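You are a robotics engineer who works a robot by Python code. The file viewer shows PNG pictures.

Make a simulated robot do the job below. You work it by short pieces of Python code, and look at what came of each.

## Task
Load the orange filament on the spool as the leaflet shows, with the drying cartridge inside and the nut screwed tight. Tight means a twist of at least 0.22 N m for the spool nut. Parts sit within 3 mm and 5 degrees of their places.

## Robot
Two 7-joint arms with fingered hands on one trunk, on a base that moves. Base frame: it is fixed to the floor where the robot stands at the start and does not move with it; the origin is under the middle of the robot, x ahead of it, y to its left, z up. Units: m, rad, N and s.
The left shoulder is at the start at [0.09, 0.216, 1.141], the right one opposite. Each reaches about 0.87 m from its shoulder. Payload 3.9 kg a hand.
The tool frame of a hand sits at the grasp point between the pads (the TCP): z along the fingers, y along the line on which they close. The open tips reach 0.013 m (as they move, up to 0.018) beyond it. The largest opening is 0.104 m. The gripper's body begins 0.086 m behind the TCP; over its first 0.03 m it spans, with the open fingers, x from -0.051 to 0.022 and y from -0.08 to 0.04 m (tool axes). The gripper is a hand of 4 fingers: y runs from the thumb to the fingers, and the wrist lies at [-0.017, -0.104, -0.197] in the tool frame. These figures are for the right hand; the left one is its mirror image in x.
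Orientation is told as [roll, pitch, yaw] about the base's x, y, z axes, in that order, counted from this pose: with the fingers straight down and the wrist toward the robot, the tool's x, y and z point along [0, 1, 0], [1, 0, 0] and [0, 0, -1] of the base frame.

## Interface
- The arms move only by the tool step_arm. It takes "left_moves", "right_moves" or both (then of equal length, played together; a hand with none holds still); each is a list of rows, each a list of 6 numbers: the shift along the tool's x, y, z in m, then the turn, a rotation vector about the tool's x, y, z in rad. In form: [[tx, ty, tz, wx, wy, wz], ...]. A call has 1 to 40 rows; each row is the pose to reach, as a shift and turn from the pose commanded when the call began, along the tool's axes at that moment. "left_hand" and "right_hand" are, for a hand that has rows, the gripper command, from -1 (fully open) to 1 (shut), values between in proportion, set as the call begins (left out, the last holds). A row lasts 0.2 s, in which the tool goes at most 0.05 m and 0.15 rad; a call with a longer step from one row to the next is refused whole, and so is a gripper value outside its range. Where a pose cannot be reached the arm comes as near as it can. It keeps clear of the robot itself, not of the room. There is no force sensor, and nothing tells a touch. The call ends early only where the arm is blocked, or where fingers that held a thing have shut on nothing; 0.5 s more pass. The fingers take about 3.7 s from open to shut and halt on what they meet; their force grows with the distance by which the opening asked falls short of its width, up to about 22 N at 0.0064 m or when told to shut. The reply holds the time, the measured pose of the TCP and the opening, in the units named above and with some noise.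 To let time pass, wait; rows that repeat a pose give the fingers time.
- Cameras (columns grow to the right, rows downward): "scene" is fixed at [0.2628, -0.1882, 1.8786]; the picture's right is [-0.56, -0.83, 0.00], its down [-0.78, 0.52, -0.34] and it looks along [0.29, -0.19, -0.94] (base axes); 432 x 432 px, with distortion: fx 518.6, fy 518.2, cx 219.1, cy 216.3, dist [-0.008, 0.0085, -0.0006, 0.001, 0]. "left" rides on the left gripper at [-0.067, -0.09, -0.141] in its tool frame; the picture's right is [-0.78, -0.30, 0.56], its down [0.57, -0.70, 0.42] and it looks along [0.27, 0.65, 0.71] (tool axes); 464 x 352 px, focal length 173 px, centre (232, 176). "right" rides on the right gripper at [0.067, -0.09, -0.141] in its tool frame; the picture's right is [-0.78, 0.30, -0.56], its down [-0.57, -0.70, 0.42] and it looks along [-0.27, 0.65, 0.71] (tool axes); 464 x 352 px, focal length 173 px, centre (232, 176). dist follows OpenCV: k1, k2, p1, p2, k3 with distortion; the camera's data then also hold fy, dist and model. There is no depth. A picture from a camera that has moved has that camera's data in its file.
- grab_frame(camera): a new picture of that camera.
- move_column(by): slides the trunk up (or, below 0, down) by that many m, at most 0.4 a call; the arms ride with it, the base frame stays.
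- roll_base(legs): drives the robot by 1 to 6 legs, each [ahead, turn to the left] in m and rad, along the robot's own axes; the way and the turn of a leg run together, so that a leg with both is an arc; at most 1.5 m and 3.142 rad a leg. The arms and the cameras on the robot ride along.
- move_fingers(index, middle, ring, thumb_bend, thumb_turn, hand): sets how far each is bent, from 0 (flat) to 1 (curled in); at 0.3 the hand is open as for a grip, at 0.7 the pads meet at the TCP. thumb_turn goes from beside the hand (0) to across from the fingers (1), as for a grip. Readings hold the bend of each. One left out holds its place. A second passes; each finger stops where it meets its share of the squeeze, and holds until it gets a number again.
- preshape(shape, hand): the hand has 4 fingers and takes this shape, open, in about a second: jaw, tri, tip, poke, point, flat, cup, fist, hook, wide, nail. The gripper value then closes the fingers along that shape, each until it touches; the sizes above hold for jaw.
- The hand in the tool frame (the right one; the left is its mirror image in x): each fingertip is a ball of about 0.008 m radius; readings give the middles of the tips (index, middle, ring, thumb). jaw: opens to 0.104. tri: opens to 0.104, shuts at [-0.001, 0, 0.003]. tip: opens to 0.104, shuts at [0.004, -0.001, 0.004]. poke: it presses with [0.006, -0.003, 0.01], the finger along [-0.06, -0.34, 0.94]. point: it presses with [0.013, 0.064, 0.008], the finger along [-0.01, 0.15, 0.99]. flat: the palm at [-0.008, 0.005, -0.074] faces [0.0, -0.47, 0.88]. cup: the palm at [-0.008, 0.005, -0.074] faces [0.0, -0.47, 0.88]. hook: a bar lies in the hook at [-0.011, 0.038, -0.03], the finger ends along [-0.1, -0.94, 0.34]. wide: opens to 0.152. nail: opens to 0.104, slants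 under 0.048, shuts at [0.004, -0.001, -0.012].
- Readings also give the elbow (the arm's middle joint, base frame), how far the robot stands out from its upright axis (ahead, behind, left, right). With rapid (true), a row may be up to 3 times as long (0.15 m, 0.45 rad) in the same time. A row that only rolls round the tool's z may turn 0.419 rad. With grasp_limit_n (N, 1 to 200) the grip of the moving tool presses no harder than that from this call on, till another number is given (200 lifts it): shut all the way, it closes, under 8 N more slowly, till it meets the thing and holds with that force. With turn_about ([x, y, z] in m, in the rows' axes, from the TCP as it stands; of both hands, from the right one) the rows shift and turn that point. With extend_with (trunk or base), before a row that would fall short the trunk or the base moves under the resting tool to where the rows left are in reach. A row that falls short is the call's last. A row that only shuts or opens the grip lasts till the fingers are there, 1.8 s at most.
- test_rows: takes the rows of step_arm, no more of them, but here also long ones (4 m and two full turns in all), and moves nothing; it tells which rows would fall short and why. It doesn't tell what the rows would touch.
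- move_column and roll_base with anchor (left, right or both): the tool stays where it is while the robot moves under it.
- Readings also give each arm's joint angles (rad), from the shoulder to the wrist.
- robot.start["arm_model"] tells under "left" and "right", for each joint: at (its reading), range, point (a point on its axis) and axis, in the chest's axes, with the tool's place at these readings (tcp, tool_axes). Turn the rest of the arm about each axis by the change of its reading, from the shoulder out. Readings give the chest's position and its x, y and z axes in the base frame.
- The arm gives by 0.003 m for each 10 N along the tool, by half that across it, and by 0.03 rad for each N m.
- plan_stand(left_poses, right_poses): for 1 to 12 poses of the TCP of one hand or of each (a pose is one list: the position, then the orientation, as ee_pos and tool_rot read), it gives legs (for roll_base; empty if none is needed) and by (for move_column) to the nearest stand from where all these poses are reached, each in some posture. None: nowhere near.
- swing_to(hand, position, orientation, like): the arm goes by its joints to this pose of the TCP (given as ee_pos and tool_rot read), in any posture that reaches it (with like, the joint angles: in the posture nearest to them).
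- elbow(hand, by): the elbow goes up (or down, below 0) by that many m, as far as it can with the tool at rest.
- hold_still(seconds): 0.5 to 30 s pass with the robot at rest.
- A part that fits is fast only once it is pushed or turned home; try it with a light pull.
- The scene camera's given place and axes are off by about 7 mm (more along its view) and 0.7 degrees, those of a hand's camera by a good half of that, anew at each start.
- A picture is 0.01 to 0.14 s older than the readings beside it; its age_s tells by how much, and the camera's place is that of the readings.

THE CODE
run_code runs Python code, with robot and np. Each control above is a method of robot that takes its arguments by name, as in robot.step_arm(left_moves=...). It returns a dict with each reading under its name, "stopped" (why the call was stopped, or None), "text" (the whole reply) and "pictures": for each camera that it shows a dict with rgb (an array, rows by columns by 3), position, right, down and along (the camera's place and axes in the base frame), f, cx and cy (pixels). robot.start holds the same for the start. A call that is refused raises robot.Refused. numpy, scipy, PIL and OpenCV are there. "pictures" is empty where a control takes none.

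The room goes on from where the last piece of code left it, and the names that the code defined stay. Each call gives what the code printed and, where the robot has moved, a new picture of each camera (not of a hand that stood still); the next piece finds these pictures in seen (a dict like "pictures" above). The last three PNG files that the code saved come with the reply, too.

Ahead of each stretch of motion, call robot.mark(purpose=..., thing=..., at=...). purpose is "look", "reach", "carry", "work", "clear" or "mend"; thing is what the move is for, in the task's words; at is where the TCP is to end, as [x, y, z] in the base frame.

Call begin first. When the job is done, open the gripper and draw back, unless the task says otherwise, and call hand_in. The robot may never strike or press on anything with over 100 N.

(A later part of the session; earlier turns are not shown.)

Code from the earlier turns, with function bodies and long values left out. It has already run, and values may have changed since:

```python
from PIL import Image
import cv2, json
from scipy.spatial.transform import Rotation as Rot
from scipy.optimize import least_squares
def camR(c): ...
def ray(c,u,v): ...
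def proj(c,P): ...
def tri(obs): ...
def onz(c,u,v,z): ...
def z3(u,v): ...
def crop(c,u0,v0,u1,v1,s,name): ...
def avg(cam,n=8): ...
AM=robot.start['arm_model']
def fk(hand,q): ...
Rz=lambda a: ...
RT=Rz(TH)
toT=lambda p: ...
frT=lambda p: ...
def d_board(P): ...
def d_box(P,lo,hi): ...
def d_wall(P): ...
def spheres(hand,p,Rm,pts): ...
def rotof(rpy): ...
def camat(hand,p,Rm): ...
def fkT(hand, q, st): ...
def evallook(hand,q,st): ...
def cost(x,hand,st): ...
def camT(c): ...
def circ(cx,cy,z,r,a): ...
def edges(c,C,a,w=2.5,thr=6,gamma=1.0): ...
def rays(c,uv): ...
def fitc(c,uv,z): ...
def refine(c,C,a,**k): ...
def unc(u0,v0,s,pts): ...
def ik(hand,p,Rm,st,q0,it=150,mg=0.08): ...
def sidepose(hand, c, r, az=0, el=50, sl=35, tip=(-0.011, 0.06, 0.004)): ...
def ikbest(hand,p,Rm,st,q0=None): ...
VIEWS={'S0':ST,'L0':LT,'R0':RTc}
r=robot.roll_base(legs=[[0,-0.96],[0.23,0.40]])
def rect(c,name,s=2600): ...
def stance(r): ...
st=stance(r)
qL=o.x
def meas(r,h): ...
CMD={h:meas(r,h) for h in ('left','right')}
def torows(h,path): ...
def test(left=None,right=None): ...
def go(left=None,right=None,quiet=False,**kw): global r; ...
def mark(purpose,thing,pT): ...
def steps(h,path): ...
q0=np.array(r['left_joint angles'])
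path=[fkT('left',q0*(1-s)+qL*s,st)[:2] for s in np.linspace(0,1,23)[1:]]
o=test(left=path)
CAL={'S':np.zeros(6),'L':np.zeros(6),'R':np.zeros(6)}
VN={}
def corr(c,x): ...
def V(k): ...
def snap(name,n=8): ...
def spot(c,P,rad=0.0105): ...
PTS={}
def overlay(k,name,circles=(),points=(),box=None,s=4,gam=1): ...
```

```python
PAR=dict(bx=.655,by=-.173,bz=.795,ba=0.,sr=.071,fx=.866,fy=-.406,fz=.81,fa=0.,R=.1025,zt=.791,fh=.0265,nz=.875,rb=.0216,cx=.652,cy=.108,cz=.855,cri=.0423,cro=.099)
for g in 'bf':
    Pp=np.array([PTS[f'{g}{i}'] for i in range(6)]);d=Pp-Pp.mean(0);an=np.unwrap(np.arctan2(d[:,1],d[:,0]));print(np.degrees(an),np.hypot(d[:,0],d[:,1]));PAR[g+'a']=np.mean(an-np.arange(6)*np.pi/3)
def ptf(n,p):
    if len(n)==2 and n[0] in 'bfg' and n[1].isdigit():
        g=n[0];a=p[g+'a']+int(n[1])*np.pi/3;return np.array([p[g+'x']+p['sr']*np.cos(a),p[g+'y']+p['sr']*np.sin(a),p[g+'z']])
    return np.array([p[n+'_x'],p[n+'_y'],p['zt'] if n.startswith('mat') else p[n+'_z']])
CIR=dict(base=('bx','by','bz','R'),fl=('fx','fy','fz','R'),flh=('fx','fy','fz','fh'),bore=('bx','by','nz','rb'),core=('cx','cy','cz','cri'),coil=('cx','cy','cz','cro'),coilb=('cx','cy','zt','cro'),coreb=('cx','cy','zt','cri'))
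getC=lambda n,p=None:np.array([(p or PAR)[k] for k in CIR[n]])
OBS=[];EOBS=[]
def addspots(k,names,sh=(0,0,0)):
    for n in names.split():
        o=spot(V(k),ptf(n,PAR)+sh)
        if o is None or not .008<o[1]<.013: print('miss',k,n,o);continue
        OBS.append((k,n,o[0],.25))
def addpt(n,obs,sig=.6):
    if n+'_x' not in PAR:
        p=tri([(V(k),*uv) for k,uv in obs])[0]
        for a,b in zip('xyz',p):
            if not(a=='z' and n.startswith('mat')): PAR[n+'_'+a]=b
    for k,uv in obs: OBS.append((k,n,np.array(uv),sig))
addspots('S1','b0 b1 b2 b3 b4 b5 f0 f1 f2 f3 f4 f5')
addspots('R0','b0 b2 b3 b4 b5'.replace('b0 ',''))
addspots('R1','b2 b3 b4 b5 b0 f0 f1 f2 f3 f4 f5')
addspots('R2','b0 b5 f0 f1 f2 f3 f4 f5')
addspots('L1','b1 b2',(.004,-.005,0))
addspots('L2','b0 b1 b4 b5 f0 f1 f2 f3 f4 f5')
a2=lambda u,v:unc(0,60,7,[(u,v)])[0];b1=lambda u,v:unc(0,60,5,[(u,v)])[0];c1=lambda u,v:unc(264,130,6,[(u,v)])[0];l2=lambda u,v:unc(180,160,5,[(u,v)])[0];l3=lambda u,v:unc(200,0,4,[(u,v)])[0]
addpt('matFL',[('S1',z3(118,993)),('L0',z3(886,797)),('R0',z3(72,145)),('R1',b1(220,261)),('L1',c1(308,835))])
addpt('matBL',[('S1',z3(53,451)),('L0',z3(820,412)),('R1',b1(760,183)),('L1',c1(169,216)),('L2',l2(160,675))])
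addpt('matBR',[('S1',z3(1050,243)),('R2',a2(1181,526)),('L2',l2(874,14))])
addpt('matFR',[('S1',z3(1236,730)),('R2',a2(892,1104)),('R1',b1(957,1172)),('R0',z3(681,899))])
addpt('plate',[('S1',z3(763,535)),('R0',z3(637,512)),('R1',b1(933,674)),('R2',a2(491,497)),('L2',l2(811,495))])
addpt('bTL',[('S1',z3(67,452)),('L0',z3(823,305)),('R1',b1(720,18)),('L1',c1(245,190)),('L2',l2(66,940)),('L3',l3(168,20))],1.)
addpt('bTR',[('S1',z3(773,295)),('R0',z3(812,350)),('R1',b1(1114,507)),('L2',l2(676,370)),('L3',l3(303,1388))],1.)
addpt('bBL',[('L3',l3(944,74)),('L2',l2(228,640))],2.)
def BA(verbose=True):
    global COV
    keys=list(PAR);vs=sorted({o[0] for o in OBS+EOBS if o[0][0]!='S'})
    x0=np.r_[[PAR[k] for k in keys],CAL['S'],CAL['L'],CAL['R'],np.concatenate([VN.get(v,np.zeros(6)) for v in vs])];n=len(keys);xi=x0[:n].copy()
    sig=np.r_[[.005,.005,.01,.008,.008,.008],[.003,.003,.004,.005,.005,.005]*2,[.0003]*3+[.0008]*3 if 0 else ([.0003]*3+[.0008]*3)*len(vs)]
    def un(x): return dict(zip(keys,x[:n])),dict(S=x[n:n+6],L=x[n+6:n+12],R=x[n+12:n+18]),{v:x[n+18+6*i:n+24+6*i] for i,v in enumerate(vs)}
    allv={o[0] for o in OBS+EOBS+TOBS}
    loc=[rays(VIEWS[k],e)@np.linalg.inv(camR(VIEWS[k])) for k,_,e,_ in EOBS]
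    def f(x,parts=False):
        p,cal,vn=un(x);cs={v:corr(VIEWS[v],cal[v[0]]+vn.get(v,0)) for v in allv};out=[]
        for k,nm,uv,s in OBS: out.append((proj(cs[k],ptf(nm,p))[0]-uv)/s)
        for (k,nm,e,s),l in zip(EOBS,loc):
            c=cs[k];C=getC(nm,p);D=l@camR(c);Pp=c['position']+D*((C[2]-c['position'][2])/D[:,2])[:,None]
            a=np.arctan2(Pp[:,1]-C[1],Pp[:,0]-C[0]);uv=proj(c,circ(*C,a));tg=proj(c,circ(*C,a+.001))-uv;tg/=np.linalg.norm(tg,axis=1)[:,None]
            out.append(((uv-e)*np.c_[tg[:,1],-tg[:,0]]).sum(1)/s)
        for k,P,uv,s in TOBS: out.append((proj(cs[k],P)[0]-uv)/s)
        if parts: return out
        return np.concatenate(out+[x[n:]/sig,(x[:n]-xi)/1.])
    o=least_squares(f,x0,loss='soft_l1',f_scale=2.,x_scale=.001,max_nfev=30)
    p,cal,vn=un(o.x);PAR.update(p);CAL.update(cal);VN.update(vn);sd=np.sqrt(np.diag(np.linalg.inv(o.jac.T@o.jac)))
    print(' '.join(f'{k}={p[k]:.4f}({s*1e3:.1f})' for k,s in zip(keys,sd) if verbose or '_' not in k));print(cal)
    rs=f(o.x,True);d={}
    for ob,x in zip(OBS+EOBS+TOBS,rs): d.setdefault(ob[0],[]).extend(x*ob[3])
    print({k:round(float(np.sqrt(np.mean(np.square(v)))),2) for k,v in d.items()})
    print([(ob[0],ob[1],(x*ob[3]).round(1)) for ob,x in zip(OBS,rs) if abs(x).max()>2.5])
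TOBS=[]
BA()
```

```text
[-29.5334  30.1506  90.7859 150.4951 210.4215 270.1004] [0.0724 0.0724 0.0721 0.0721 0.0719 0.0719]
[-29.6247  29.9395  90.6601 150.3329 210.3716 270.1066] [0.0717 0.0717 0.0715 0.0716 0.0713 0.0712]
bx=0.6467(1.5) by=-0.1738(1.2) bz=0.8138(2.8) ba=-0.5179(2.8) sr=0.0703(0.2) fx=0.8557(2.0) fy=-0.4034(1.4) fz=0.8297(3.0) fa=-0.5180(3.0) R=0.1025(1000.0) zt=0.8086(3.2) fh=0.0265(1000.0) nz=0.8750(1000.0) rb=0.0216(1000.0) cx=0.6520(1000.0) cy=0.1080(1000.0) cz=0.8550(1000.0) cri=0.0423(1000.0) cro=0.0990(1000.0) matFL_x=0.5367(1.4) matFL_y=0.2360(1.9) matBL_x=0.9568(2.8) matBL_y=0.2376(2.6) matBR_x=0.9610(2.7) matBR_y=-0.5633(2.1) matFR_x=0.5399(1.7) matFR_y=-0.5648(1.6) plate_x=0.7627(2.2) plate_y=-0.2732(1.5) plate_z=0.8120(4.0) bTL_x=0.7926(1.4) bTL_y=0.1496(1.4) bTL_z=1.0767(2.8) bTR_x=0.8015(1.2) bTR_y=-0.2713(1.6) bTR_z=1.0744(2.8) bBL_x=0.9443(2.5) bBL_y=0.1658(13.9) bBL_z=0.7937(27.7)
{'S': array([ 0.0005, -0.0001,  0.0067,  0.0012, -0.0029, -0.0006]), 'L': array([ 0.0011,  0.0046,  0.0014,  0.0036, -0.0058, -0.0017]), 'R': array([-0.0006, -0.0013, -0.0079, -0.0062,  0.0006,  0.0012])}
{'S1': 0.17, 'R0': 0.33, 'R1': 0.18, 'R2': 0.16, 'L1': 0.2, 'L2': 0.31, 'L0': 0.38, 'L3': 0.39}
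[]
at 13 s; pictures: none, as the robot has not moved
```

```python
PAR.update(R=.1,fh=.026,nz=.893,rb=.0212,cx=.642,cy=.104,cz=.872,cri=.0415,cro=.097)
def arc(a0,a1,n=24): return np.radians(np.linspace(a0,a1,n))
def facing(k,nm,half,away=False,n=24):
    C=getC(nm);d=V(k)['position'][:2]-C[:2];a=np.degrees(np.arctan2(d[1],d[0]))+(180 if away else 0);return arc(a-half,a+half,n)
def adde(k,nm,a,w=2,s=.5,thr=6):
    e=edges(V(k),getC(nm),a,w=w,thr=thr)
    if len(e)>3: EOBS.append((k,nm,e,s))
f24=np.linspace(0,2*np.pi,24,endpoint=False)
for it,w in enumerate((2.5,1.3)):
    EOBS=[]
    for k in ('S1','R0','R1'): adde(k,'base',facing(k,'base',110,True),w)
    for k in ('S1','R1','R2','L2'): adde(k,'fl',facing(k,'fl',110,True),w);adde(k,'flh',facing(k,'flh',100),w)
    for k in ('S1','R0','R1','L2'): adde(k,'bore',facing(k,'bore',120),w)
    for k in ('S1','L0','L1','R0','R1'):
        adde(k,'coil',facing(k,'coil',95,True),w)
    for k in ('S1','R0','R1','L0'): adde(k,'coilb',facing(k,'coilb',50),w)
    for k in ('S1','L0','L1','R1'): adde(k,'core',facing(k,'core',50,n=12),w);adde(k,'coreb',facing(k,'coreb',45,True,n=12),w,s=1,thr=3)
    BA(False)
overlay('S1','a.png',[getC(n) for n in CIR],box=(30,70,380,330),s=4)
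overlay('L0','b.png',[getC(n) for n in CIR],box=(280,150,420,270),s=8)
overlay('R0','c.png',[getC(n) for n in CIR],box=(40,30,240,210),s=6)
```

```text
bx=0.6459(1.0) by=-0.1736(1.1) bz=0.8143(2.6) ba=-0.5172(2.7) sr=0.0701(0.2) fx=0.8548(1.5) fy=-0.4029(1.3) fz=0.8298(2.7) fa=-0.5178(2.9) R=0.1003(0.2) zt=0.8092(2.6) fh=0.0259(0.2) nz=0.8895(2.6) rb=0.0212(0.2) cx=0.6420(1.0) cy=0.1045(1.2) cz=0.8680(2.6) cri=0.0407(0.2) cro=0.0952(0.3)
{'S': array([ 0.0012, -0.001 ,  0.0076,  0.0025, -0.0023, -0.0004]), 'L': array([ 0.0013,  0.0032,  0.0024,  0.0069, -0.0065, -0.0025]), 'R': array([ 0.0006, -0.0016, -0.0063, -0.005 ,  0.0042,  0.0004])}
{'S1': 0.35, 'R0': 0.48, 'R1': 0.37, 'R2': 0.22, 'L1': 0.46, 'L2': 0.35, 'L0': 0.49, 'L3': 0.38}
[]
bx=0.6459(1.0) by=-0.1738(1.1) bz=0.8142(2.6) ba=-0.5175(2.7) sr=0.0702(0.2) fx=0.8549(1.5) fy=-0.4032(1.3) fz=0.8302(2.7) fa=-0.5176(2.9) R=0.1003(0.2) zt=0.8091(2.6) fh=0.0259(0.2) nz=0.8889(2.6) rb=0.0210(0.1) cx=0.6420(1.0) cy=0.1045(1.2) cz=0.8678(2.6) cri=0.0406(0.2) cro=0.0953(0.3)
{'S': array([ 0.0005, -0.0009,  0.0069,  0.0023, -0.0031, -0.0001]), 'L': array([ 0.001 ,  0.0034,  0.0021,  0.0064, -0.0066, -0.0019]), 'R': array([-0.0005, -0.0014, -0.0074, -0.0055,  0.0017,  0.001 ])}
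{'S1': 0.18, 'R0': 0.27, 'R1': 0.22, 'R2': 0.21, 'L1': 0.26, 'L2': 0.24, 'L0': 0.3, 'L3': 0.37}
[]
at 13 s; pictures: a.png, b.png, c.png
```

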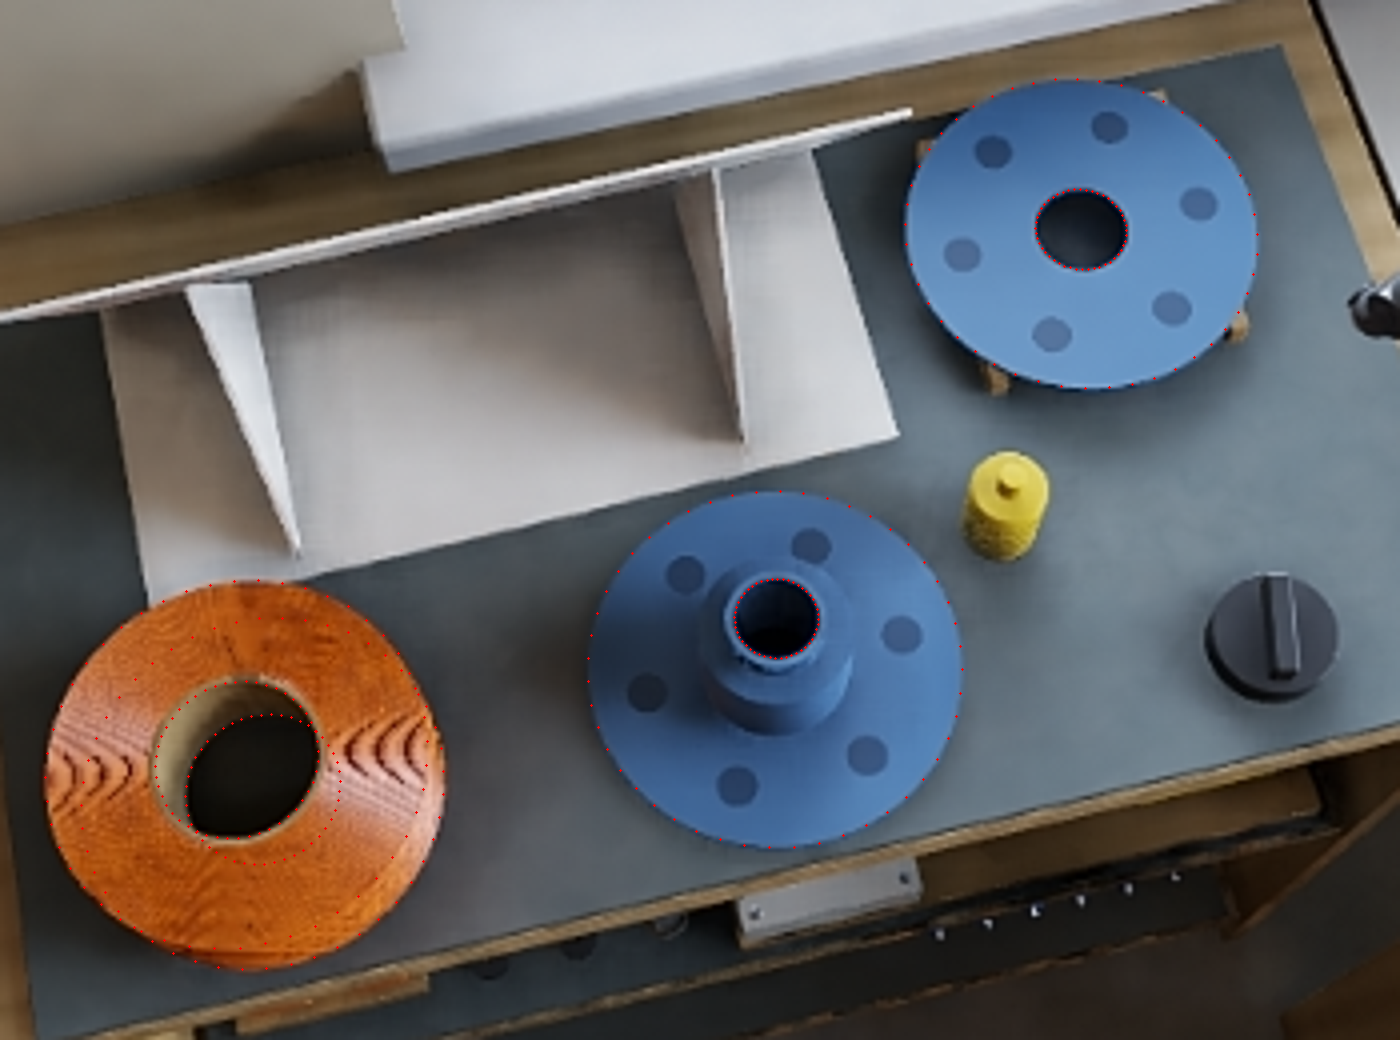

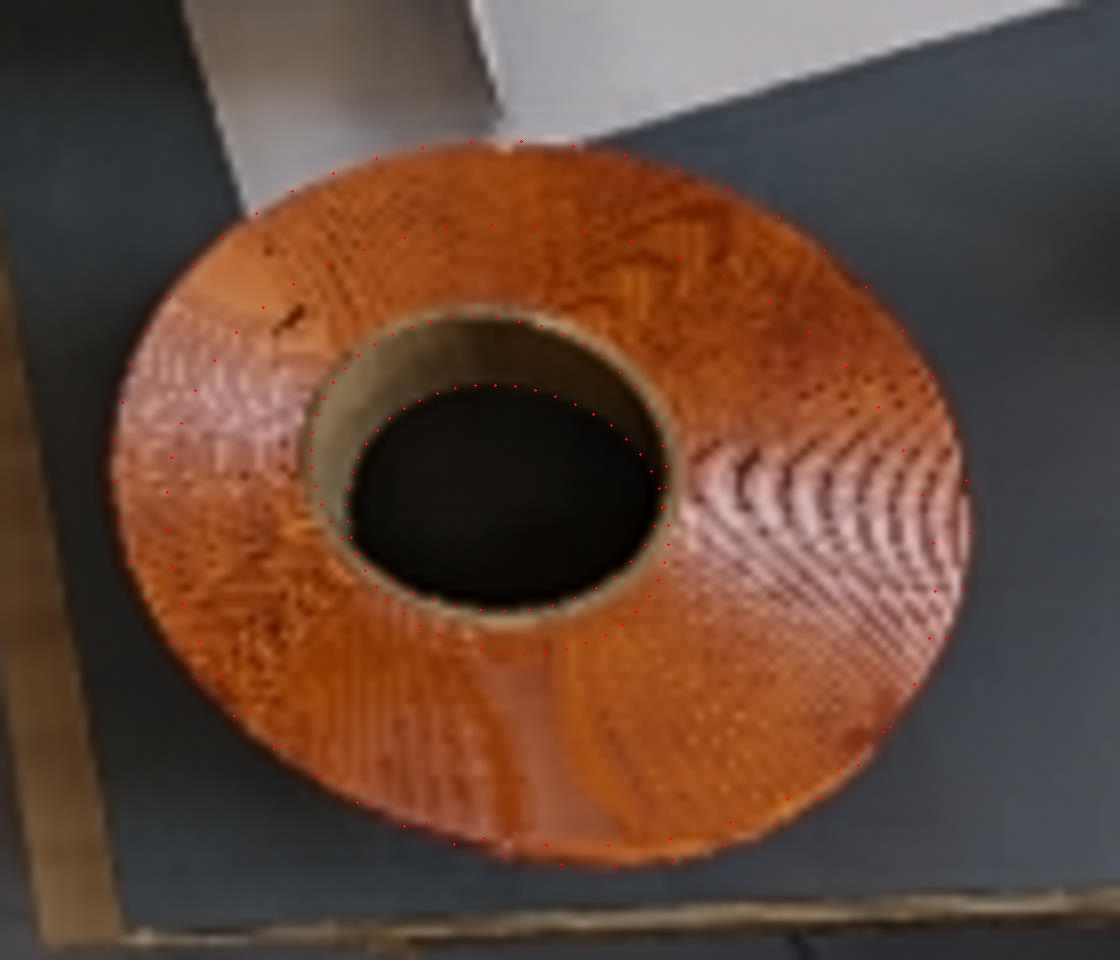

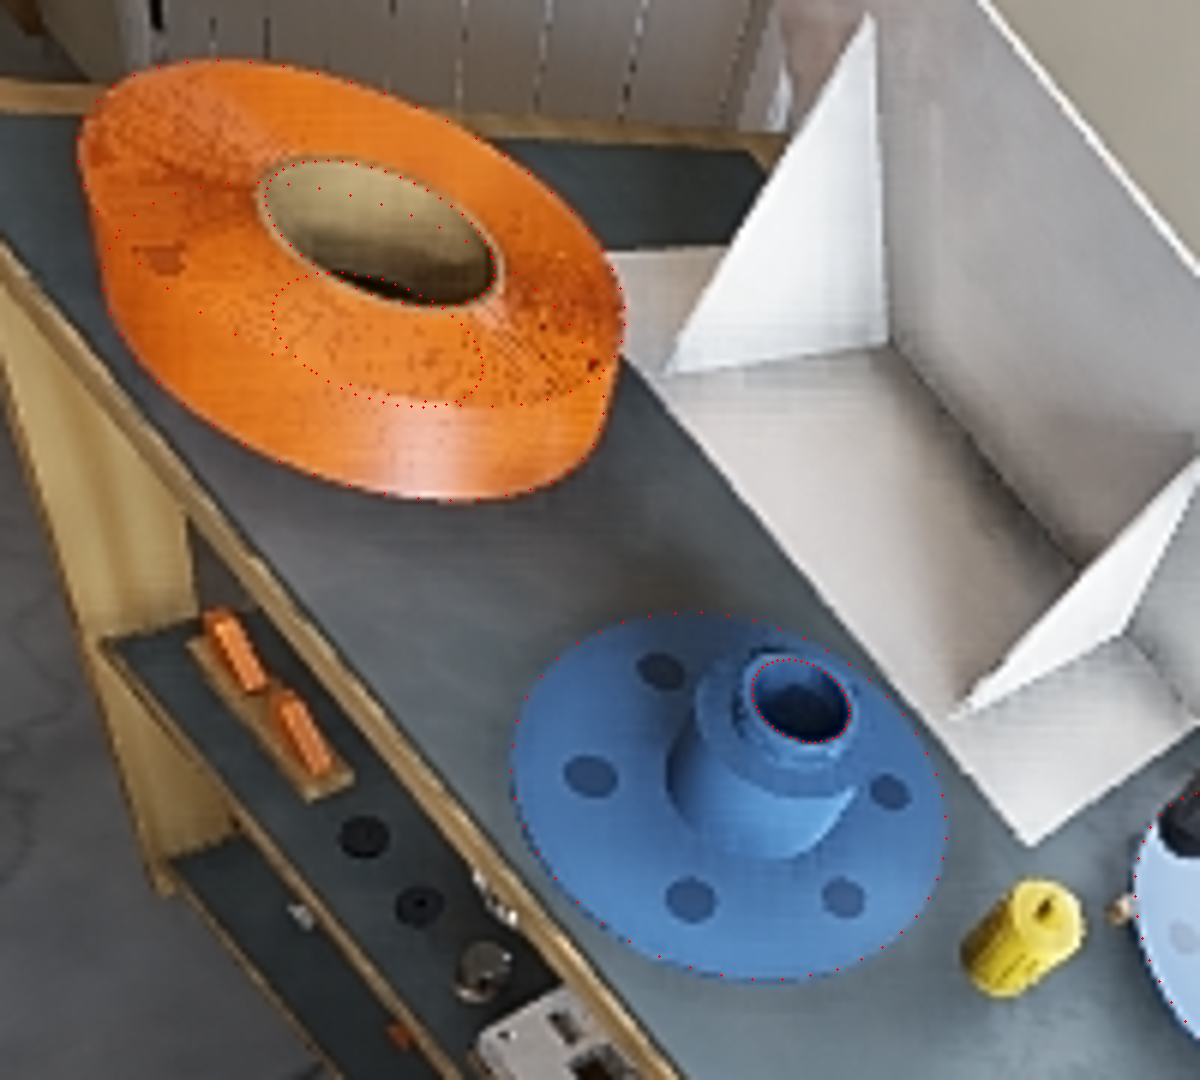

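```python
BTOP=np.array([0.797,0,1.076]);BBOT=np.array([0.937,0,0.81]);BT=(-0.273,0.152)
bu=(BTOP-BBOT);BH=np.linalg.norm(bu);bu/=BH;bn=np.array([bu[2],0,-bu[0]])
st=stance(r);print(st)
cc=np.array([PAR['cx'],PAR['cy'],PAR['zt']+.031]);bc=np.array([PAR['bx'],PAR['by'],PAR['bz']+.031])
for az in (0,10,20):
  for c,rr in ((cc+[0,0,.10],.135),(cc,.103),(cc+[0,0,.095],.103),(bc+[0,0,.09],.103),(bc,.103)):
    print(az,[ (h,*[np.round(x,2) for x in ikbest(h,*sidepose(h,c,rr,az,62,42),st)]) for h in ('left','right')])
def jpath(h,qa,qb,st,n=12):
    for s in np.linspace(0,1,n+1):
        q=np.array(qa)*(1-s)+qb*s;p,Rm,pts=fkT(h,q,st);C,rr=spheres(h,p,Rm,pts);print(p,'board',(d_board(C)-rr).min().round(3),'wall',(d_wall(C)-rr).min().round(3),'low',(C[:,2]-rr).min().round(3))
for h in ('left','right'):
    q,e=ikbest(h,*sidepose(h,cc+[0,0,.08],.135,10,62,42),st);print(h,q);jpath(h,r[h+'_joint angles'],q,st)
```

```text
(np.float64(0.2086422154860898), np.float64(-0.09136430329760122), np.float64(-0.2129715155851794), np.float64(1.3453))
0 [('left', array([-0.66,  0.22,  0.23,  2.43,  0.44, -1.33,  1.62]), np.float64(0.0)), ('right', array([ 0.09, -0.11, -1.13,  1.77, -0.3 , -1.54,  2.45]), np.float64(0.0))]
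0 [('left', array([-0.68,  0.26,  0.01,  2.18,  0.28, -1.02,  1.71]), np.float64(0.0)), ('right', array([ 0.09, -0.15, -1.17,  1.43, -0.35, -1.26,  2.59]), np.float64(0.0))]
0 [('left', array([-0.67,  0.22,  0.11,  2.45,  0.33, -1.31,  1.69]), np.float64(0.0)), ('right', array([ 0.15, -0.16, -1.18,  1.67, -0.29, -1.53,  2.54]), np.float64(0.0))]
0 [('left', array([-0.36,  0.05, -0.71,  2.21, -0.44, -1.46,  2.26]), np.float64(0.0)), ('right', array([-0.16,  0.22, -0.62,  2.2 , -0.01, -1.46,  1.96]), np.float64(0.0))]
0 [('left', array([-0.39,  0.09, -0.68,  1.98, -0.43, -1.2 ,  2.36]), np.float64(0.0)), ('right', array([-0.2 ,  0.26, -0.65,  1.97, -0.03, -1.18,  1.99]), np.float64(0.0))]
10 [('left', array([-0.74,  0.14,  0.14,  2.49,  0.25, -1.3 ,  1.78]), np.float64(0.0)), ('right', array([ 0.24, -0.02, -1.1 ,  1.79, -0.09, -1.5 ,  2.35]), np.float64(0.0))]
10 [('left', array([-0.73,  0.2 , -0.06,  2.21,  0.09, -1.  ,  1.92]), np.float64(0.0)), ('right', array([ 0.18, -0.08, -1.16,  1.46, -0.18, -1.21,  2.43]), np.float64(0.0))]
10 [('left', array([-0.73,  0.15,  0.02,  2.48,  0.14, -1.29,  1.86]), np.float64(0.0)), ('right', array([ 0.27, -0.07, -1.16,  1.71, -0.1 , -1.48,  2.43]), np.float64(0.0))]
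10 [('left', array([-0.41, -0.02, -0.77,  2.17, -0.6 , -1.49,  2.43]), np.float64(0.0)), ('right', array([-0.05,  0.36, -0.6 ,  2.18,  0.21, -1.43,  1.88]), np.float64(0.0))]
10 [('left', array([-0.43,  0.02, -0.72,  1.94, -0.58, -1.23,  2.54]), np.float64(0.0)), ('right', array([-0.1 ,  0.35, -0.64,  1.95,  0.16, -1.17,  1.85]), np.float64(0.0))]
20 [('left', array([-0.63, -0.38,  0.16,  2.49, -0.08, -1.36,  1.54]), np.float64(0.01)), ('right', array([ 0.4 ,  0.07, -1.1 ,  1.78,  0.14, -1.43,  2.27]), np.float64(0.0))]
20 [('left', array([-0.77,  0.13, -0.13,  2.22, -0.1 , -1.  ,  2.14]), np.float64(0.0)), ('right', array([ 0.3 , -0.02, -1.17,  1.47,  0.01, -1.16,  2.29]), np.float64(0.0))]
20 [('left', array([-0.75, -0.07, -0.06,  2.49, -0.1 , -1.3 ,  1.91]), np.float64(0.0)), ('right', array([ 0.41,  0.01, -1.16,  1.72,  0.11, -1.42,  2.33]), np.float64(0.0))]
20 [('left', array([-0.43, -0.08, -0.83,  2.11, -0.74, -1.53,  2.61]), np.float64(0.0)), ('right', array([ 0.1 ,  0.55, -0.64,  2.15,  0.46, -1.34,  1.85]), np.float64(0.0))]
20 [('left', array([-0.46, -0.05, -0.76,  1.88, -0.72, -1.28,  2.74]), np.float64(0.0)), ('right', array([ 0.02,  0.46, -0.68,  1.92,  0.37, -1.13,  1.74]), np.float64(0.0))]
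left [-0.7473  0.148   0.1167  2.4375  0.2411 -1.2351  1.7864]
[ 0.7998 -0.0872  1.128 ] board 0.029 wall 0.052 low 1.095
[ 0.7616 -0.1736  1.0791] board 0.012 wall 0.102 low 1.038
[ 0.7251 -0.25    1.0695] board 0.005 wall 0.153 low 1.029
[ 0.7065 -0.304   1.0897] board -0.013 wall 0.188 low 1.057
[ 0.7132 -0.3271  1.1225] board 0.035 wall 0.217 low 1.047
[ 0.7417 -0.3162  1.1494] board 0.029 wall 0.238 low 1.055
[ 0.7801 -0.2737  1.1575] board 0.017 wall 0.247 low 1.039
[ 0.8129 -0.206   1.1421] board -0.001 wall 0.2 low 1.019
[ 0.8269 -0.1223  1.107 ] board 0.003 wall 0.127 low 1.008
[ 0.8137 -0.0324  1.0612] board -0.006 wall 0.137 low 1.006
[0.7714 0.0547 1.0158] board -0.014 wall 0.182 low 0.971
[0.7031 0.132  0.9807] board 0.086 wall 0.262 low 0.919
[0.6155 0.1944 0.9633] board 0.193 wall 0.369 low 0.897
right [ 0.2111 -0.0187 -1.1042  1.7458 -0.1083 -1.4393  2.3494]
[ 0.4292 -0.6554  1.3453] board 0.546 wall 0.582 low 1.188
[ 0.4578 -0.6649  1.2837] board 0.518 wall 0.555 low 1.159
[ 0.4883 -0.6613  1.218 ] board 0.486 wall 0.496 low 1.13
[ 0.5199 -0.6431  1.1514] board 0.448 wall 0.433 low 1.104
[ 0.5514 -0.6099  1.0871] board 0.397 wall 0.378 low 1.034
[ 0.5817 -0.5623  1.0287] board 0.334 wall 0.333 low 0.971
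[ 0.6096 -0.5017  0.9792] board 0.27 wall 0.3 low 0.92
[ 0.6338 -0.4299  0.9412] board 0.191 wall 0.277 low 0.881
[ 0.6531 -0.3495  0.9165] board 0.115 wall 0.26 low 0.857
[ 0.6661 -0.2627  0.9063] board 0.07 wall 0.247 low 0.846
[ 0.671  -0.172   0.9111] board 0.074 wall 0.241 low 0.85
[ 0.6658 -0.0799  0.9304] board 0.099 wall 0.243 low 0.867
[0.6477 0.011  0.9634] board 0.145 wall 0.258 low 0.897
at 13 s; pictures: none, as the robot has not moved
```

```python
from scipy.special import comb
EL,SL,AZ=68,42,-4
for cz in (1.345,1.38):
  s2=(*st[:3],cz)
  for c,rr in ((cc+[0,0,.07],.135),(cc,.103),(cc+[0,0,.095],.103),(bc+[0,0,.09],.103),(bc,.103)):
    print(cz,[np.round(ikbest(h,*sidepose(h,c,rr,AZ,EL,SL),s2)[0],2) for h in ('left','right')])
def d_cyl(P,c,rad,top): return np.hypot(np.maximum(0,np.hypot(P[:,0]-c[0],P[:,1]-c[1])-rad),np.maximum(0,P[:,2]-top))
OBJ=dict(coil=(cc,.096,.869),hub=(bc,.04,.89),cart=((.698,-.313),.021,.885),nut=((.597,-.435),.034,.85))
def clear(h,q,st,skip=()):
    p,Rm,pts=fkT(h,q,st);C,rr=spheres(h,p,Rm,pts)
    d=np.minimum.reduce([d_board(C),d_wall(C)]+[d_cyl(C,*v) for k,v in OBJ.items() if k not in skip])-rr
    body=np.hypot(C[:15,0]-st[0],C[:15,1]-st[1])-rr[:15]-.17
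    return np.r_[d,body],p,Rm
def bez(Q,ss):
    n=len(Q)-1;B=np.array([comb(n,i)*ss**i*(1-ss)**(n-i) for i in range(n+1)]).T;return B@np.array(Q)
def planj(h,qa,qb,st,marg=.045,nc=3,N=24,skip=()):
    qa=np.array(qa);x0=np.array([qa+(qb-qa)*(i+1)/(nc+1) for i in range(nc)]);ss=np.linspace(0,1,N+1)
    rg=np.array(AM[h]['range']);ca=clear(h,qa,st,skip)[0].min();cb=clear(h,qb,st,skip)[0].min()
    mg=np.minimum(marg,np.minimum(ca+ss*.2,cb+(1-ss)*.2))
    def f(x):
        q=bez([qa,*x.reshape(nc,7),qb],ss);o=[clear(h,a,st,skip) for a in q];Pp=np.array([a[1] for a in o]);Rr=np.array([a[2] for a in o])
        return np.r_[.12*np.diff(q,axis=0).ravel(),np.diff(Pp,axis=0).ravel(),.08*np.diff(Rr,axis=0).ravel(),5*np.concatenate([np.maximum(0,m-a[0]) for m,a in zip(mg,o)])]
    lo=np.tile(rg[:,0]+.03,nc);hi=np.tile(rg[:,1]-.03,nc)
    o=least_squares(f,np.clip(x0.ravel(),lo+1e-3,hi-1e-3),bounds=(lo,hi),max_nfev=25)
    return [qa,*o.x.reshape(nc,7),qb]
def posepath(h,Q,st,n,end):
    ss=np.linspace(0,1,201);qs=bez(Q,ss);F=[fkT(h,q,st)[:2] for q in qs]
    dl=[np.sqrt((np.linalg.norm(a[0]-b[0])/.05)**2+(Rot.from_matrix(a[1].T@b[1]).magnitude()/.15)**2+(abs(x-y).max()/.25)**2) for a,b,x,y in zip(F,F[1:],qs,qs[1:])]
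    cl=np.r_[0,np.cumsum(dl)];u=ease(n);s=np.interp(u*cl[-1],cl,ss);out=[]
    e0=(CMD[h][0]-F[0][0],Rot.from_matrix(CMD[h][1]@F[0][1].T).as_rotvec());e1=(end[0]-F[-1][0],Rot.from_matrix(end[1]@F[-1][1].T).as_rotvec())
    for a,q in zip(u,bez(Q,s)):
        p,Rm,_=fkT(h,q,st);out.append((p+e0[0]*(1-a)+e1[0]*a,(Rot.from_rotvec(e0[1]*(1-a)+e1[1]*a)*Rot.from_matrix(Rm)).as_matrix()))
    return out
def ease(n,k=3):
    w=np.minimum(1,np.minimum(np.arange(1,n+1),np.arange(n,0,-1))/k);return np.cumsum(w)/w.sum()
PP={}
for h in ('left','right'):
    end=sidepose(h,cc+[0,0,.05],.13,AZ,EL,SL);q,e=ikbest(h,*end,st);Q=planj(h,r[h+'_joint angles'],q,st)
    for a in bez(Q,np.linspace(0,1,11)):
        c_,p,Rm=clear(h,a,st);print(h,a.round(2),p,c_.min().round(3))
    PP[h]=posepath(h,Q,st,26,end);print(steps(h,PP[h]))
ext={h:[sidepose(h,c,.103,AZ,EL,SL) for c in (cc,cc+[0,0,.095],bc+[0,0,.09],bc)] for h in PP}
o=test(left=PP['left']+ext['left'],right=PP['right']+ext['right'])
```

```text
1.345 [array([-0.58,  0.36,  0.21,  2.31,  0.52, -1.38,  1.64]), array([ 0.12, -0.13, -1.11,  1.69, -0.23, -1.57,  2.54])]
1.345 [array([-0.58,  0.32,  0.04,  2.16,  0.38, -1.19,  1.68]), array([ 0.15, -0.18, -1.16,  1.42, -0.23, -1.37,  2.65])]
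1.345 [array([-0.57,  0.36,  0.14,  2.41,  0.46, -1.45,  1.73]), array([ 0.23, -0.19, -1.16,  1.65, -0.17, -1.64,  2.62])]
1.345 [array([-0.25,  0.05, -0.64,  2.2 , -0.26, -1.61,  2.18]), array([-0.09,  0.2 , -0.62,  2.17,  0.01, -1.61,  2.05])]
1.345 [array([-0.29,  0.12, -0.64,  1.99, -0.24, -1.34,  2.26]), array([-0.14,  0.23, -0.65,  1.96, -0.01, -1.33,  2.06])]
1.38 [array([-0.58,  0.34,  0.17,  2.22,  0.49, -1.29,  1.61]), array([ 0.09, -0.12, -1.11,  1.61, -0.25, -1.47,  2.55])]
1.38 [array([-0.57,  0.33, -0.  ,  2.06,  0.37, -1.09,  1.67]), array([ 0.15, -0.18, -1.16,  1.3 , -0.24, -1.27,  2.67])]
1.38 [array([-0.58,  0.33,  0.1 ,  2.32,  0.42, -1.36,  1.69]), array([ 0.19, -0.18, -1.16,  1.57, -0.2 , -1.54,  2.63])]
1.38 [array([-0.28,  0.09, -0.64,  2.13, -0.25, -1.5 ,  2.21]), array([-0.12,  0.21, -0.63,  2.1 ,  0.  , -1.5 ,  2.05])]
1.38 [array([-0.29,  0.12, -0.63,  1.89, -0.24, -1.24,  2.28]), array([-0.15,  0.22, -0.65,  1.86, -0.02, -1.23,  2.07])]
left [ 1.42  0.7  -1.42  0.8  -1.16  1.97 -0.42] [ 0.7998 -0.0872  1.128 ] 0.029
left [ 1.12  0.9  -1.08  0.98 -0.96  1.85 -0.14] [ 0.7944 -0.0635  1.1344] 0.051
left [ 0.77  1.02 -0.76  1.18 -0.8   1.65  0.13] [ 0.7936 -0.0335  1.146 ] 0.069
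left [ 0.42  1.08 -0.47  1.4  -0.65  1.41  0.36] [ 0.7883 -0.0048  1.1593] 0.043
left [ 0.09  1.06 -0.23  1.61 -0.51  1.14  0.56] [0.7793 0.021  1.1715] 0.057
left [-0.21  1.   -0.06  1.82 -0.36  0.83  0.73] [0.7718 0.0518 1.178 ] 0.045
left [-0.45  0.88  0.05  2.01 -0.19  0.5   0.88] [0.7674 0.0944 1.1696] 0.046
left [-0.61  0.74  0.1   2.16 -0.01  0.14  1.03] [0.7591 0.1443 1.1363] 0.063
left [-0.69  0.59  0.12  2.27  0.17 -0.27  1.19] [0.7372 0.1839 1.0758] 0.043
left [-0.68  0.45  0.13  2.31  0.34 -0.75  1.39] [0.6981 0.1963 1.0001] 0.098
left [-0.58  0.34  0.17  2.27  0.49 -1.33  1.63] [0.6422 0.1929 0.9342] 0.027
(np.float64(0.02975351253538763), 0.23557787231245678)
right [-0.23  1.13  1.17  2.2   1.53 -1.93  0.2 ] [ 0.4292 -0.6554  1.3453] 0.301
right [-0.16  1.05  0.94  2.3   1.53 -1.93  0.46] [ 0.4669 -0.5958  1.2858] 0.291
right [-0.09  0.93  0.69  2.37  1.48 -1.94  0.7 ] [ 0.498  -0.5325  1.2277] 0.286
right [-0.03  0.8   0.42  2.41  1.38 -1.95  0.93] [ 0.5246 -0.4616  1.1749] 0.258
right [ 0.02  0.65  0.15  2.42  1.22 -1.94  1.16] [ 0.5454 -0.3827  1.129 ] 0.215
right [ 0.04  0.5  -0.13  2.41  1.03 -1.93  1.4 ] [ 0.5591 -0.2991  1.0899] 0.167
right [ 0.05  0.35 -0.4   2.36  0.79 -1.9   1.63] [ 0.5665 -0.2157  1.0564] 0.112
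right [ 0.05  0.21 -0.64  2.27  0.53 -1.85  1.88] [ 0.5712 -0.1381  1.0267] 0.074
right [ 0.04  0.09 -0.86  2.13  0.26 -1.77  2.12] [ 0.5788 -0.0709  0.9986] 0.062
right [ 0.06 -0.03 -1.02  1.92 -0.   -1.66  2.35] [ 0.5961 -0.0178  0.9693] 0.065
right [ 0.12 -0.13 -1.12  1.63 -0.23 -1.51  2.56] [0.6299 0.0171 0.9342] 0.027
(np.float64(0.037724750518745), 0.10088453332576304)
left hand would fall short: row 15, 16, 17, 18, 19, 20, 21, 22, 23 (row 15: joint 4, 5 at its end (1 is at the shoulder); short by 0.004 m and 1.047 rad; another posture of the arm reaches the last pose; with extend_with the robot looks for a place from which the rows are in reach)
left fingertips at the last pose, as now bent (base frame): [[0.604, -0.307, 0.855], [0.585, -0.298, 0.845], [0.565, -0.286, 0.839], [0.53, -0.368, 0.926]]
right fingertips at the last pose, as now bent (base frame): [[0.517, -0.493, 0.856], [0.498, -0.485, 0.846], [0.476, -0.477, 0.839], [0.516, -0.397, 0.926]]
at 13 s; pictures: scene
```

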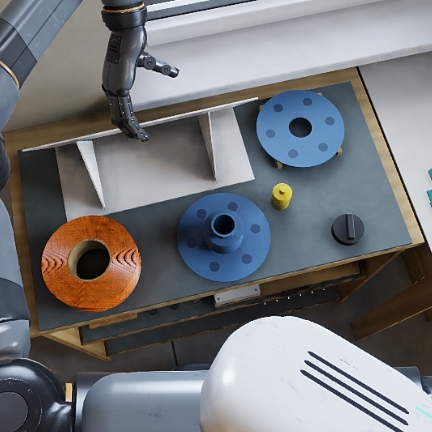

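```python
from scipy.spatial.transform import Slerp
def cpath(h,end,n,via=(),start=None,k=3,rw=None):
    p0,Q0=start or CMD[h];ss=np.linspace(0,1,200);Pp=bez([p0,*via,end[0]],ss);cl=np.r_[0,np.cumsum(np.linalg.norm(np.diff(Pp,axis=0),axis=1)+1e-9)]
    u=ease(n,k);sl=Slerp([0,1],Rot.from_matrix([Q0,end[1]]))
    return [(p,sl(min(1,max(0,rw(a) if rw else a))).as_matrix()) for a,p in zip(u,bez([p0,*via,end[0]],np.interp(u*cl[-1],cl,ss)))]
qp=np.array([-.3,.8,0,2,-2.5,1.3,-1.4]);fc=np.array([PAR['fx'],PAR['fy'],PAR['fz']-.005])
for nm,c,az,el,cz in (('coil',cc,-4,68,1.345),('coil up',cc+[0,0,.095],-4,68,1.345),('sp up',bc+[0,0,.09],-4,68,1.345),('sp',bc,-4,68,1.345),('sp up',bc+[0,0,.09],-25,68,1.345),('sp',bc,-25,68,1.345),('fl',fc,-10,45,1.25),('fl',fc,-10,55,1.25)):
    s2=(*st[:3],cz);q,e=ikbest('left',*sidepose('left',c,.103,az,el,SL),s2,qp);print(nm,az,q.round(2),round(e,4),fkT('left',q,s2)[2][3],ikbest('right',*sidepose('right',c,.103,az,el,SL),s2)[0].round(2))
end=sidepose('left',cc+[0,0,.05],.13,AZ,EL,SL)
PL=cpath('left',end,26,via=[np.array([.76,-.02,1.2]),np.array([.6,.18,1.15])])
print(steps('left',PL))
q=np.array(r['left_joint angles'])
for p,Q in PL[::2]:
    q,e=ik('left',p,Q,st,q,mg=.02);print(p,q.round(2),round(e,4),clear('left',q,st)[0].min().round(3))
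for az2 in (-4,-25):
    ext={h:[sidepose(h,c,.103,a,EL,SL) for c,a in ((cc,AZ),(cc+[0,0,.095],AZ),(bc+[0,0,.09],az2),(bc,az2))] for h in PP}
    o=test(left=PL+ext['left'],right=PP['right']+ext['right'])
```

```text
coil -4 [-0.22  1.58 -0.59  1.96 -2.23  0.49 -0.75] 0.0001 [0.3831 0.3959 1.3273] [ 0.15 -0.18 -1.16  1.42 -0.23 -1.37  2.65]
coil up -4 [-0.75  1.13  0.28  2.14 -2.09  0.95 -1.24] 0.0001 [0.259  0.3867 1.2654] [ 0.23 -0.19 -1.16  1.65 -0.17 -1.64  2.62]
sp up -4 [ 1.24  1.06 -1.63  2.16 -2.31  1.11  0.14] 0.0001 [0.5946 0.2466 1.3377] [-0.09  0.2  -0.62  2.17  0.01 -1.61  2.05]
sp -4 [ 1.06  0.92 -1.66  1.96 -2.51  1.03  0.17] 0.0001 [0.5915 0.2301 1.2768] [-0.14  0.23 -0.65  1.96 -0.01 -1.33  2.06]
sp up -25 [ 1.02  1.16 -1.4   2.05 -2.19  0.95 -0.52] 0.0001 [0.5651 0.2852 1.3125] [-0.26 -0.   -0.72  2.16 -0.37 -1.62  2.29]
sp -25 [ 0.85  1.01 -1.41  1.86 -2.36  0.85 -0.53] 0.0001 [0.5592 0.269  1.2541] [-0.3   0.06 -0.7   1.95 -0.34 -1.35  2.37]
fl -10 [ 1.48  0.2  -1.86  1.   -2.32  0.77  0.11] 0.0001 [ 0.6101 -0.0009  1.2184] [ 0.22  0.33 -0.21  1.54  0.29 -0.9   1.78]
fl -10 [ 1.42  0.23 -1.71  0.88 -2.04  0.77 -0.28] 0.0 [0.612  0.0106 1.2074] [ 0.34  0.39 -0.25  1.49  0.4  -1.1   1.82]
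(np.float64(0.01932788595555579), 0.04870717156627287)
[ 0.7986 -0.0825  1.1321] [ 1.42  0.73 -1.41  0.84 -1.16  1.97 -0.43] 0.0 0.032
[ 0.783  -0.0592  1.1477] [ 1.41  0.89 -1.38  1.09 -1.18  1.92 -0.39] 0.0 0.05
[ 0.7615 -0.0285  1.157 ] [ 1.39  1.08 -1.34  1.34 -1.21  1.85 -0.38] 0.0 0.066
[0.7391 0.0029 1.1585] [ 1.35  1.25 -1.32  1.56 -1.25  1.78 -0.4 ] 0.0 0.079
[0.7171 0.0343 1.1537] [ 1.3   1.43 -1.3   1.75 -1.28  1.69 -0.45] 0.0 0.09
[0.6961 0.0649 1.143 ] [ 1.25  1.6  -1.3   1.91 -1.32  1.57 -0.53] 0.0 0.1
[0.6768 0.0941 1.1267] [ 1.19  1.77 -1.32  2.05 -1.37  1.42 -0.62] 0.0 0.109
[0.6602 0.1212 1.1048] [ 1.13  1.93 -1.37  2.16 -1.42  1.25 -0.72] 0.0 0.121
[0.6472 0.1451 1.0774] [ 1.07  2.04 -1.45  2.22 -1.5   1.04 -0.82] 0.0 0.137
[0.6387 0.1647 1.0453] [ 1.    2.09 -1.54  2.24 -1.58  0.83 -0.9 ] 0.0 0.121
[0.6353 0.1792 1.0097] [ 0.93  2.07 -1.62  2.21 -1.69  0.62 -0.92] 0.0 0.086
[0.6366 0.1884 0.9722] [ 0.86  1.99 -1.68  2.14 -1.85  0.43 -0.87] 0.0 0.052
[0.641  0.1924 0.9406] [ 0.82  1.9  -1.7   2.07 -2.05  0.31 -0.73] 0.0 0.03
every row is in reach
left fingertips at the last pose, as now bent (base frame): [[0.604, -0.307, 0.855], [0.585, -0.298, 0.845], [0.565, -0.286, 0.839], [0.53, -0.368, 0.926]]
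right fingertips at the last pose, as now bent (base frame): [[0.517, -0.493, 0.856], [0.498, -0.485, 0.846], [0.476, -0.477, 0.839], [0.516, -0.397, 0.926]]
every row is in reach
left fingertips at the last pose, as now bent (base frame): [[0.63, -0.334, 0.855], [0.616, -0.319, 0.845], [0.602, -0.301, 0.839], [0.539, -0.365, 0.926]]
right fingertips at the last pose, as now bent (base frame): [[0.482, -0.478, 0.856], [0.468, -0.463, 0.846], [0.45, -0.448, 0.839], [0.516, -0.388, 0.926]]
at 13 s; pictures: scene
```

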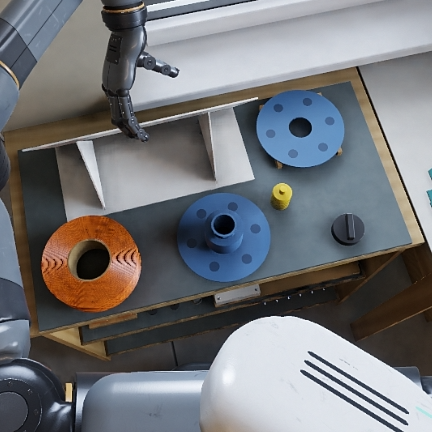

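```python
mark('reach','orange filament',PL[-1][0])
for h in ('left','right'):
    r=robot.move_fingers(index=0.325,middle=0.30,ring=0.348,thumb_bend=0.48,hand=h);print(r['stopped'],r[h+'_bend'],r[h+'_fingertips'])
PL=cpath('left',sidepose('left',cc+[0,0,.05],.13,AZ,EL,SL),22,via=[np.array([.76,-.02,1.2]),np.array([.6,.18,1.15])])
end=sidepose('right',cc+[0,0,.05],.13,AZ,EL,SL);PR=posepath('right',Q if 0 else planj('right',r['right_joint angles'],ikbest('right',*end,st)[0],st),st,22,end)
print(steps('right',PR))
go(left=PL,right=PR)
print(r['left_fingertips'],r['right_fingertips'])
for k in ('L4','R4','S4'): snap(k)
overlay('L4','a.png',[getC(n) for n in CIR],s=3);overlay('R4','b.png',[getC(n) for n in CIR],s=3)
```

```text
None [0.32, 0.3, 0.34, 0.53, 0.97] [[-0.0113, 0.0569, 0.0031], [0.0114, 0.0599, 0.004], [0.0338, 0.0554, 0.0], [-0.0037, -0.0397, 0.0032]]
None [0.32, 0.3, 0.34, 0.6, 0.98] [[0.0117, 0.0578, 0.003], [-0.0104, 0.0604, 0.0037], [-0.0342, 0.0553, -0.0007], [0.0031, -0.0373, 0.0027]]
(np.float64(0.04386635429984068), 0.10884891547627484)
left at [0.6424 0.1932 0.9334] err mm [ 0.2  0.4 -0.8] rot [-0.001 -0.     0.003] w 0.0805 [0.32, 0.3, 0.34, 0.5, 0.97] [0.806, 1.88, -1.703, 2.059, -2.128, 0.295, -0.661] chest 1.3463
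right at [0.6298 0.018  0.933 ] err mm [-0.1  0.9 -1.2] rot [ 0.002 -0.003  0.004] w 0.0796 [0.32, 0.3, 0.34, 0.59, 0.98] [0.48, 0.086, -1.337, 1.714, 0.113, -1.527, 2.923] chest 1.3463
[[-0.0113, 0.0569, 0.0031], [0.0114, 0.0599, 0.004], [0.0338, 0.0554, 0.0], [-0.0022, -0.0381, 0.0031]] [[0.0117, 0.0578, 0.003], [-0.0104, 0.0604, 0.0037], [-0.0342, 0.0553, -0.0007], [0.0031, -0.0373, 0.0027]]
at 20 s; pictures: scene, right, left, a.png, b.png
```

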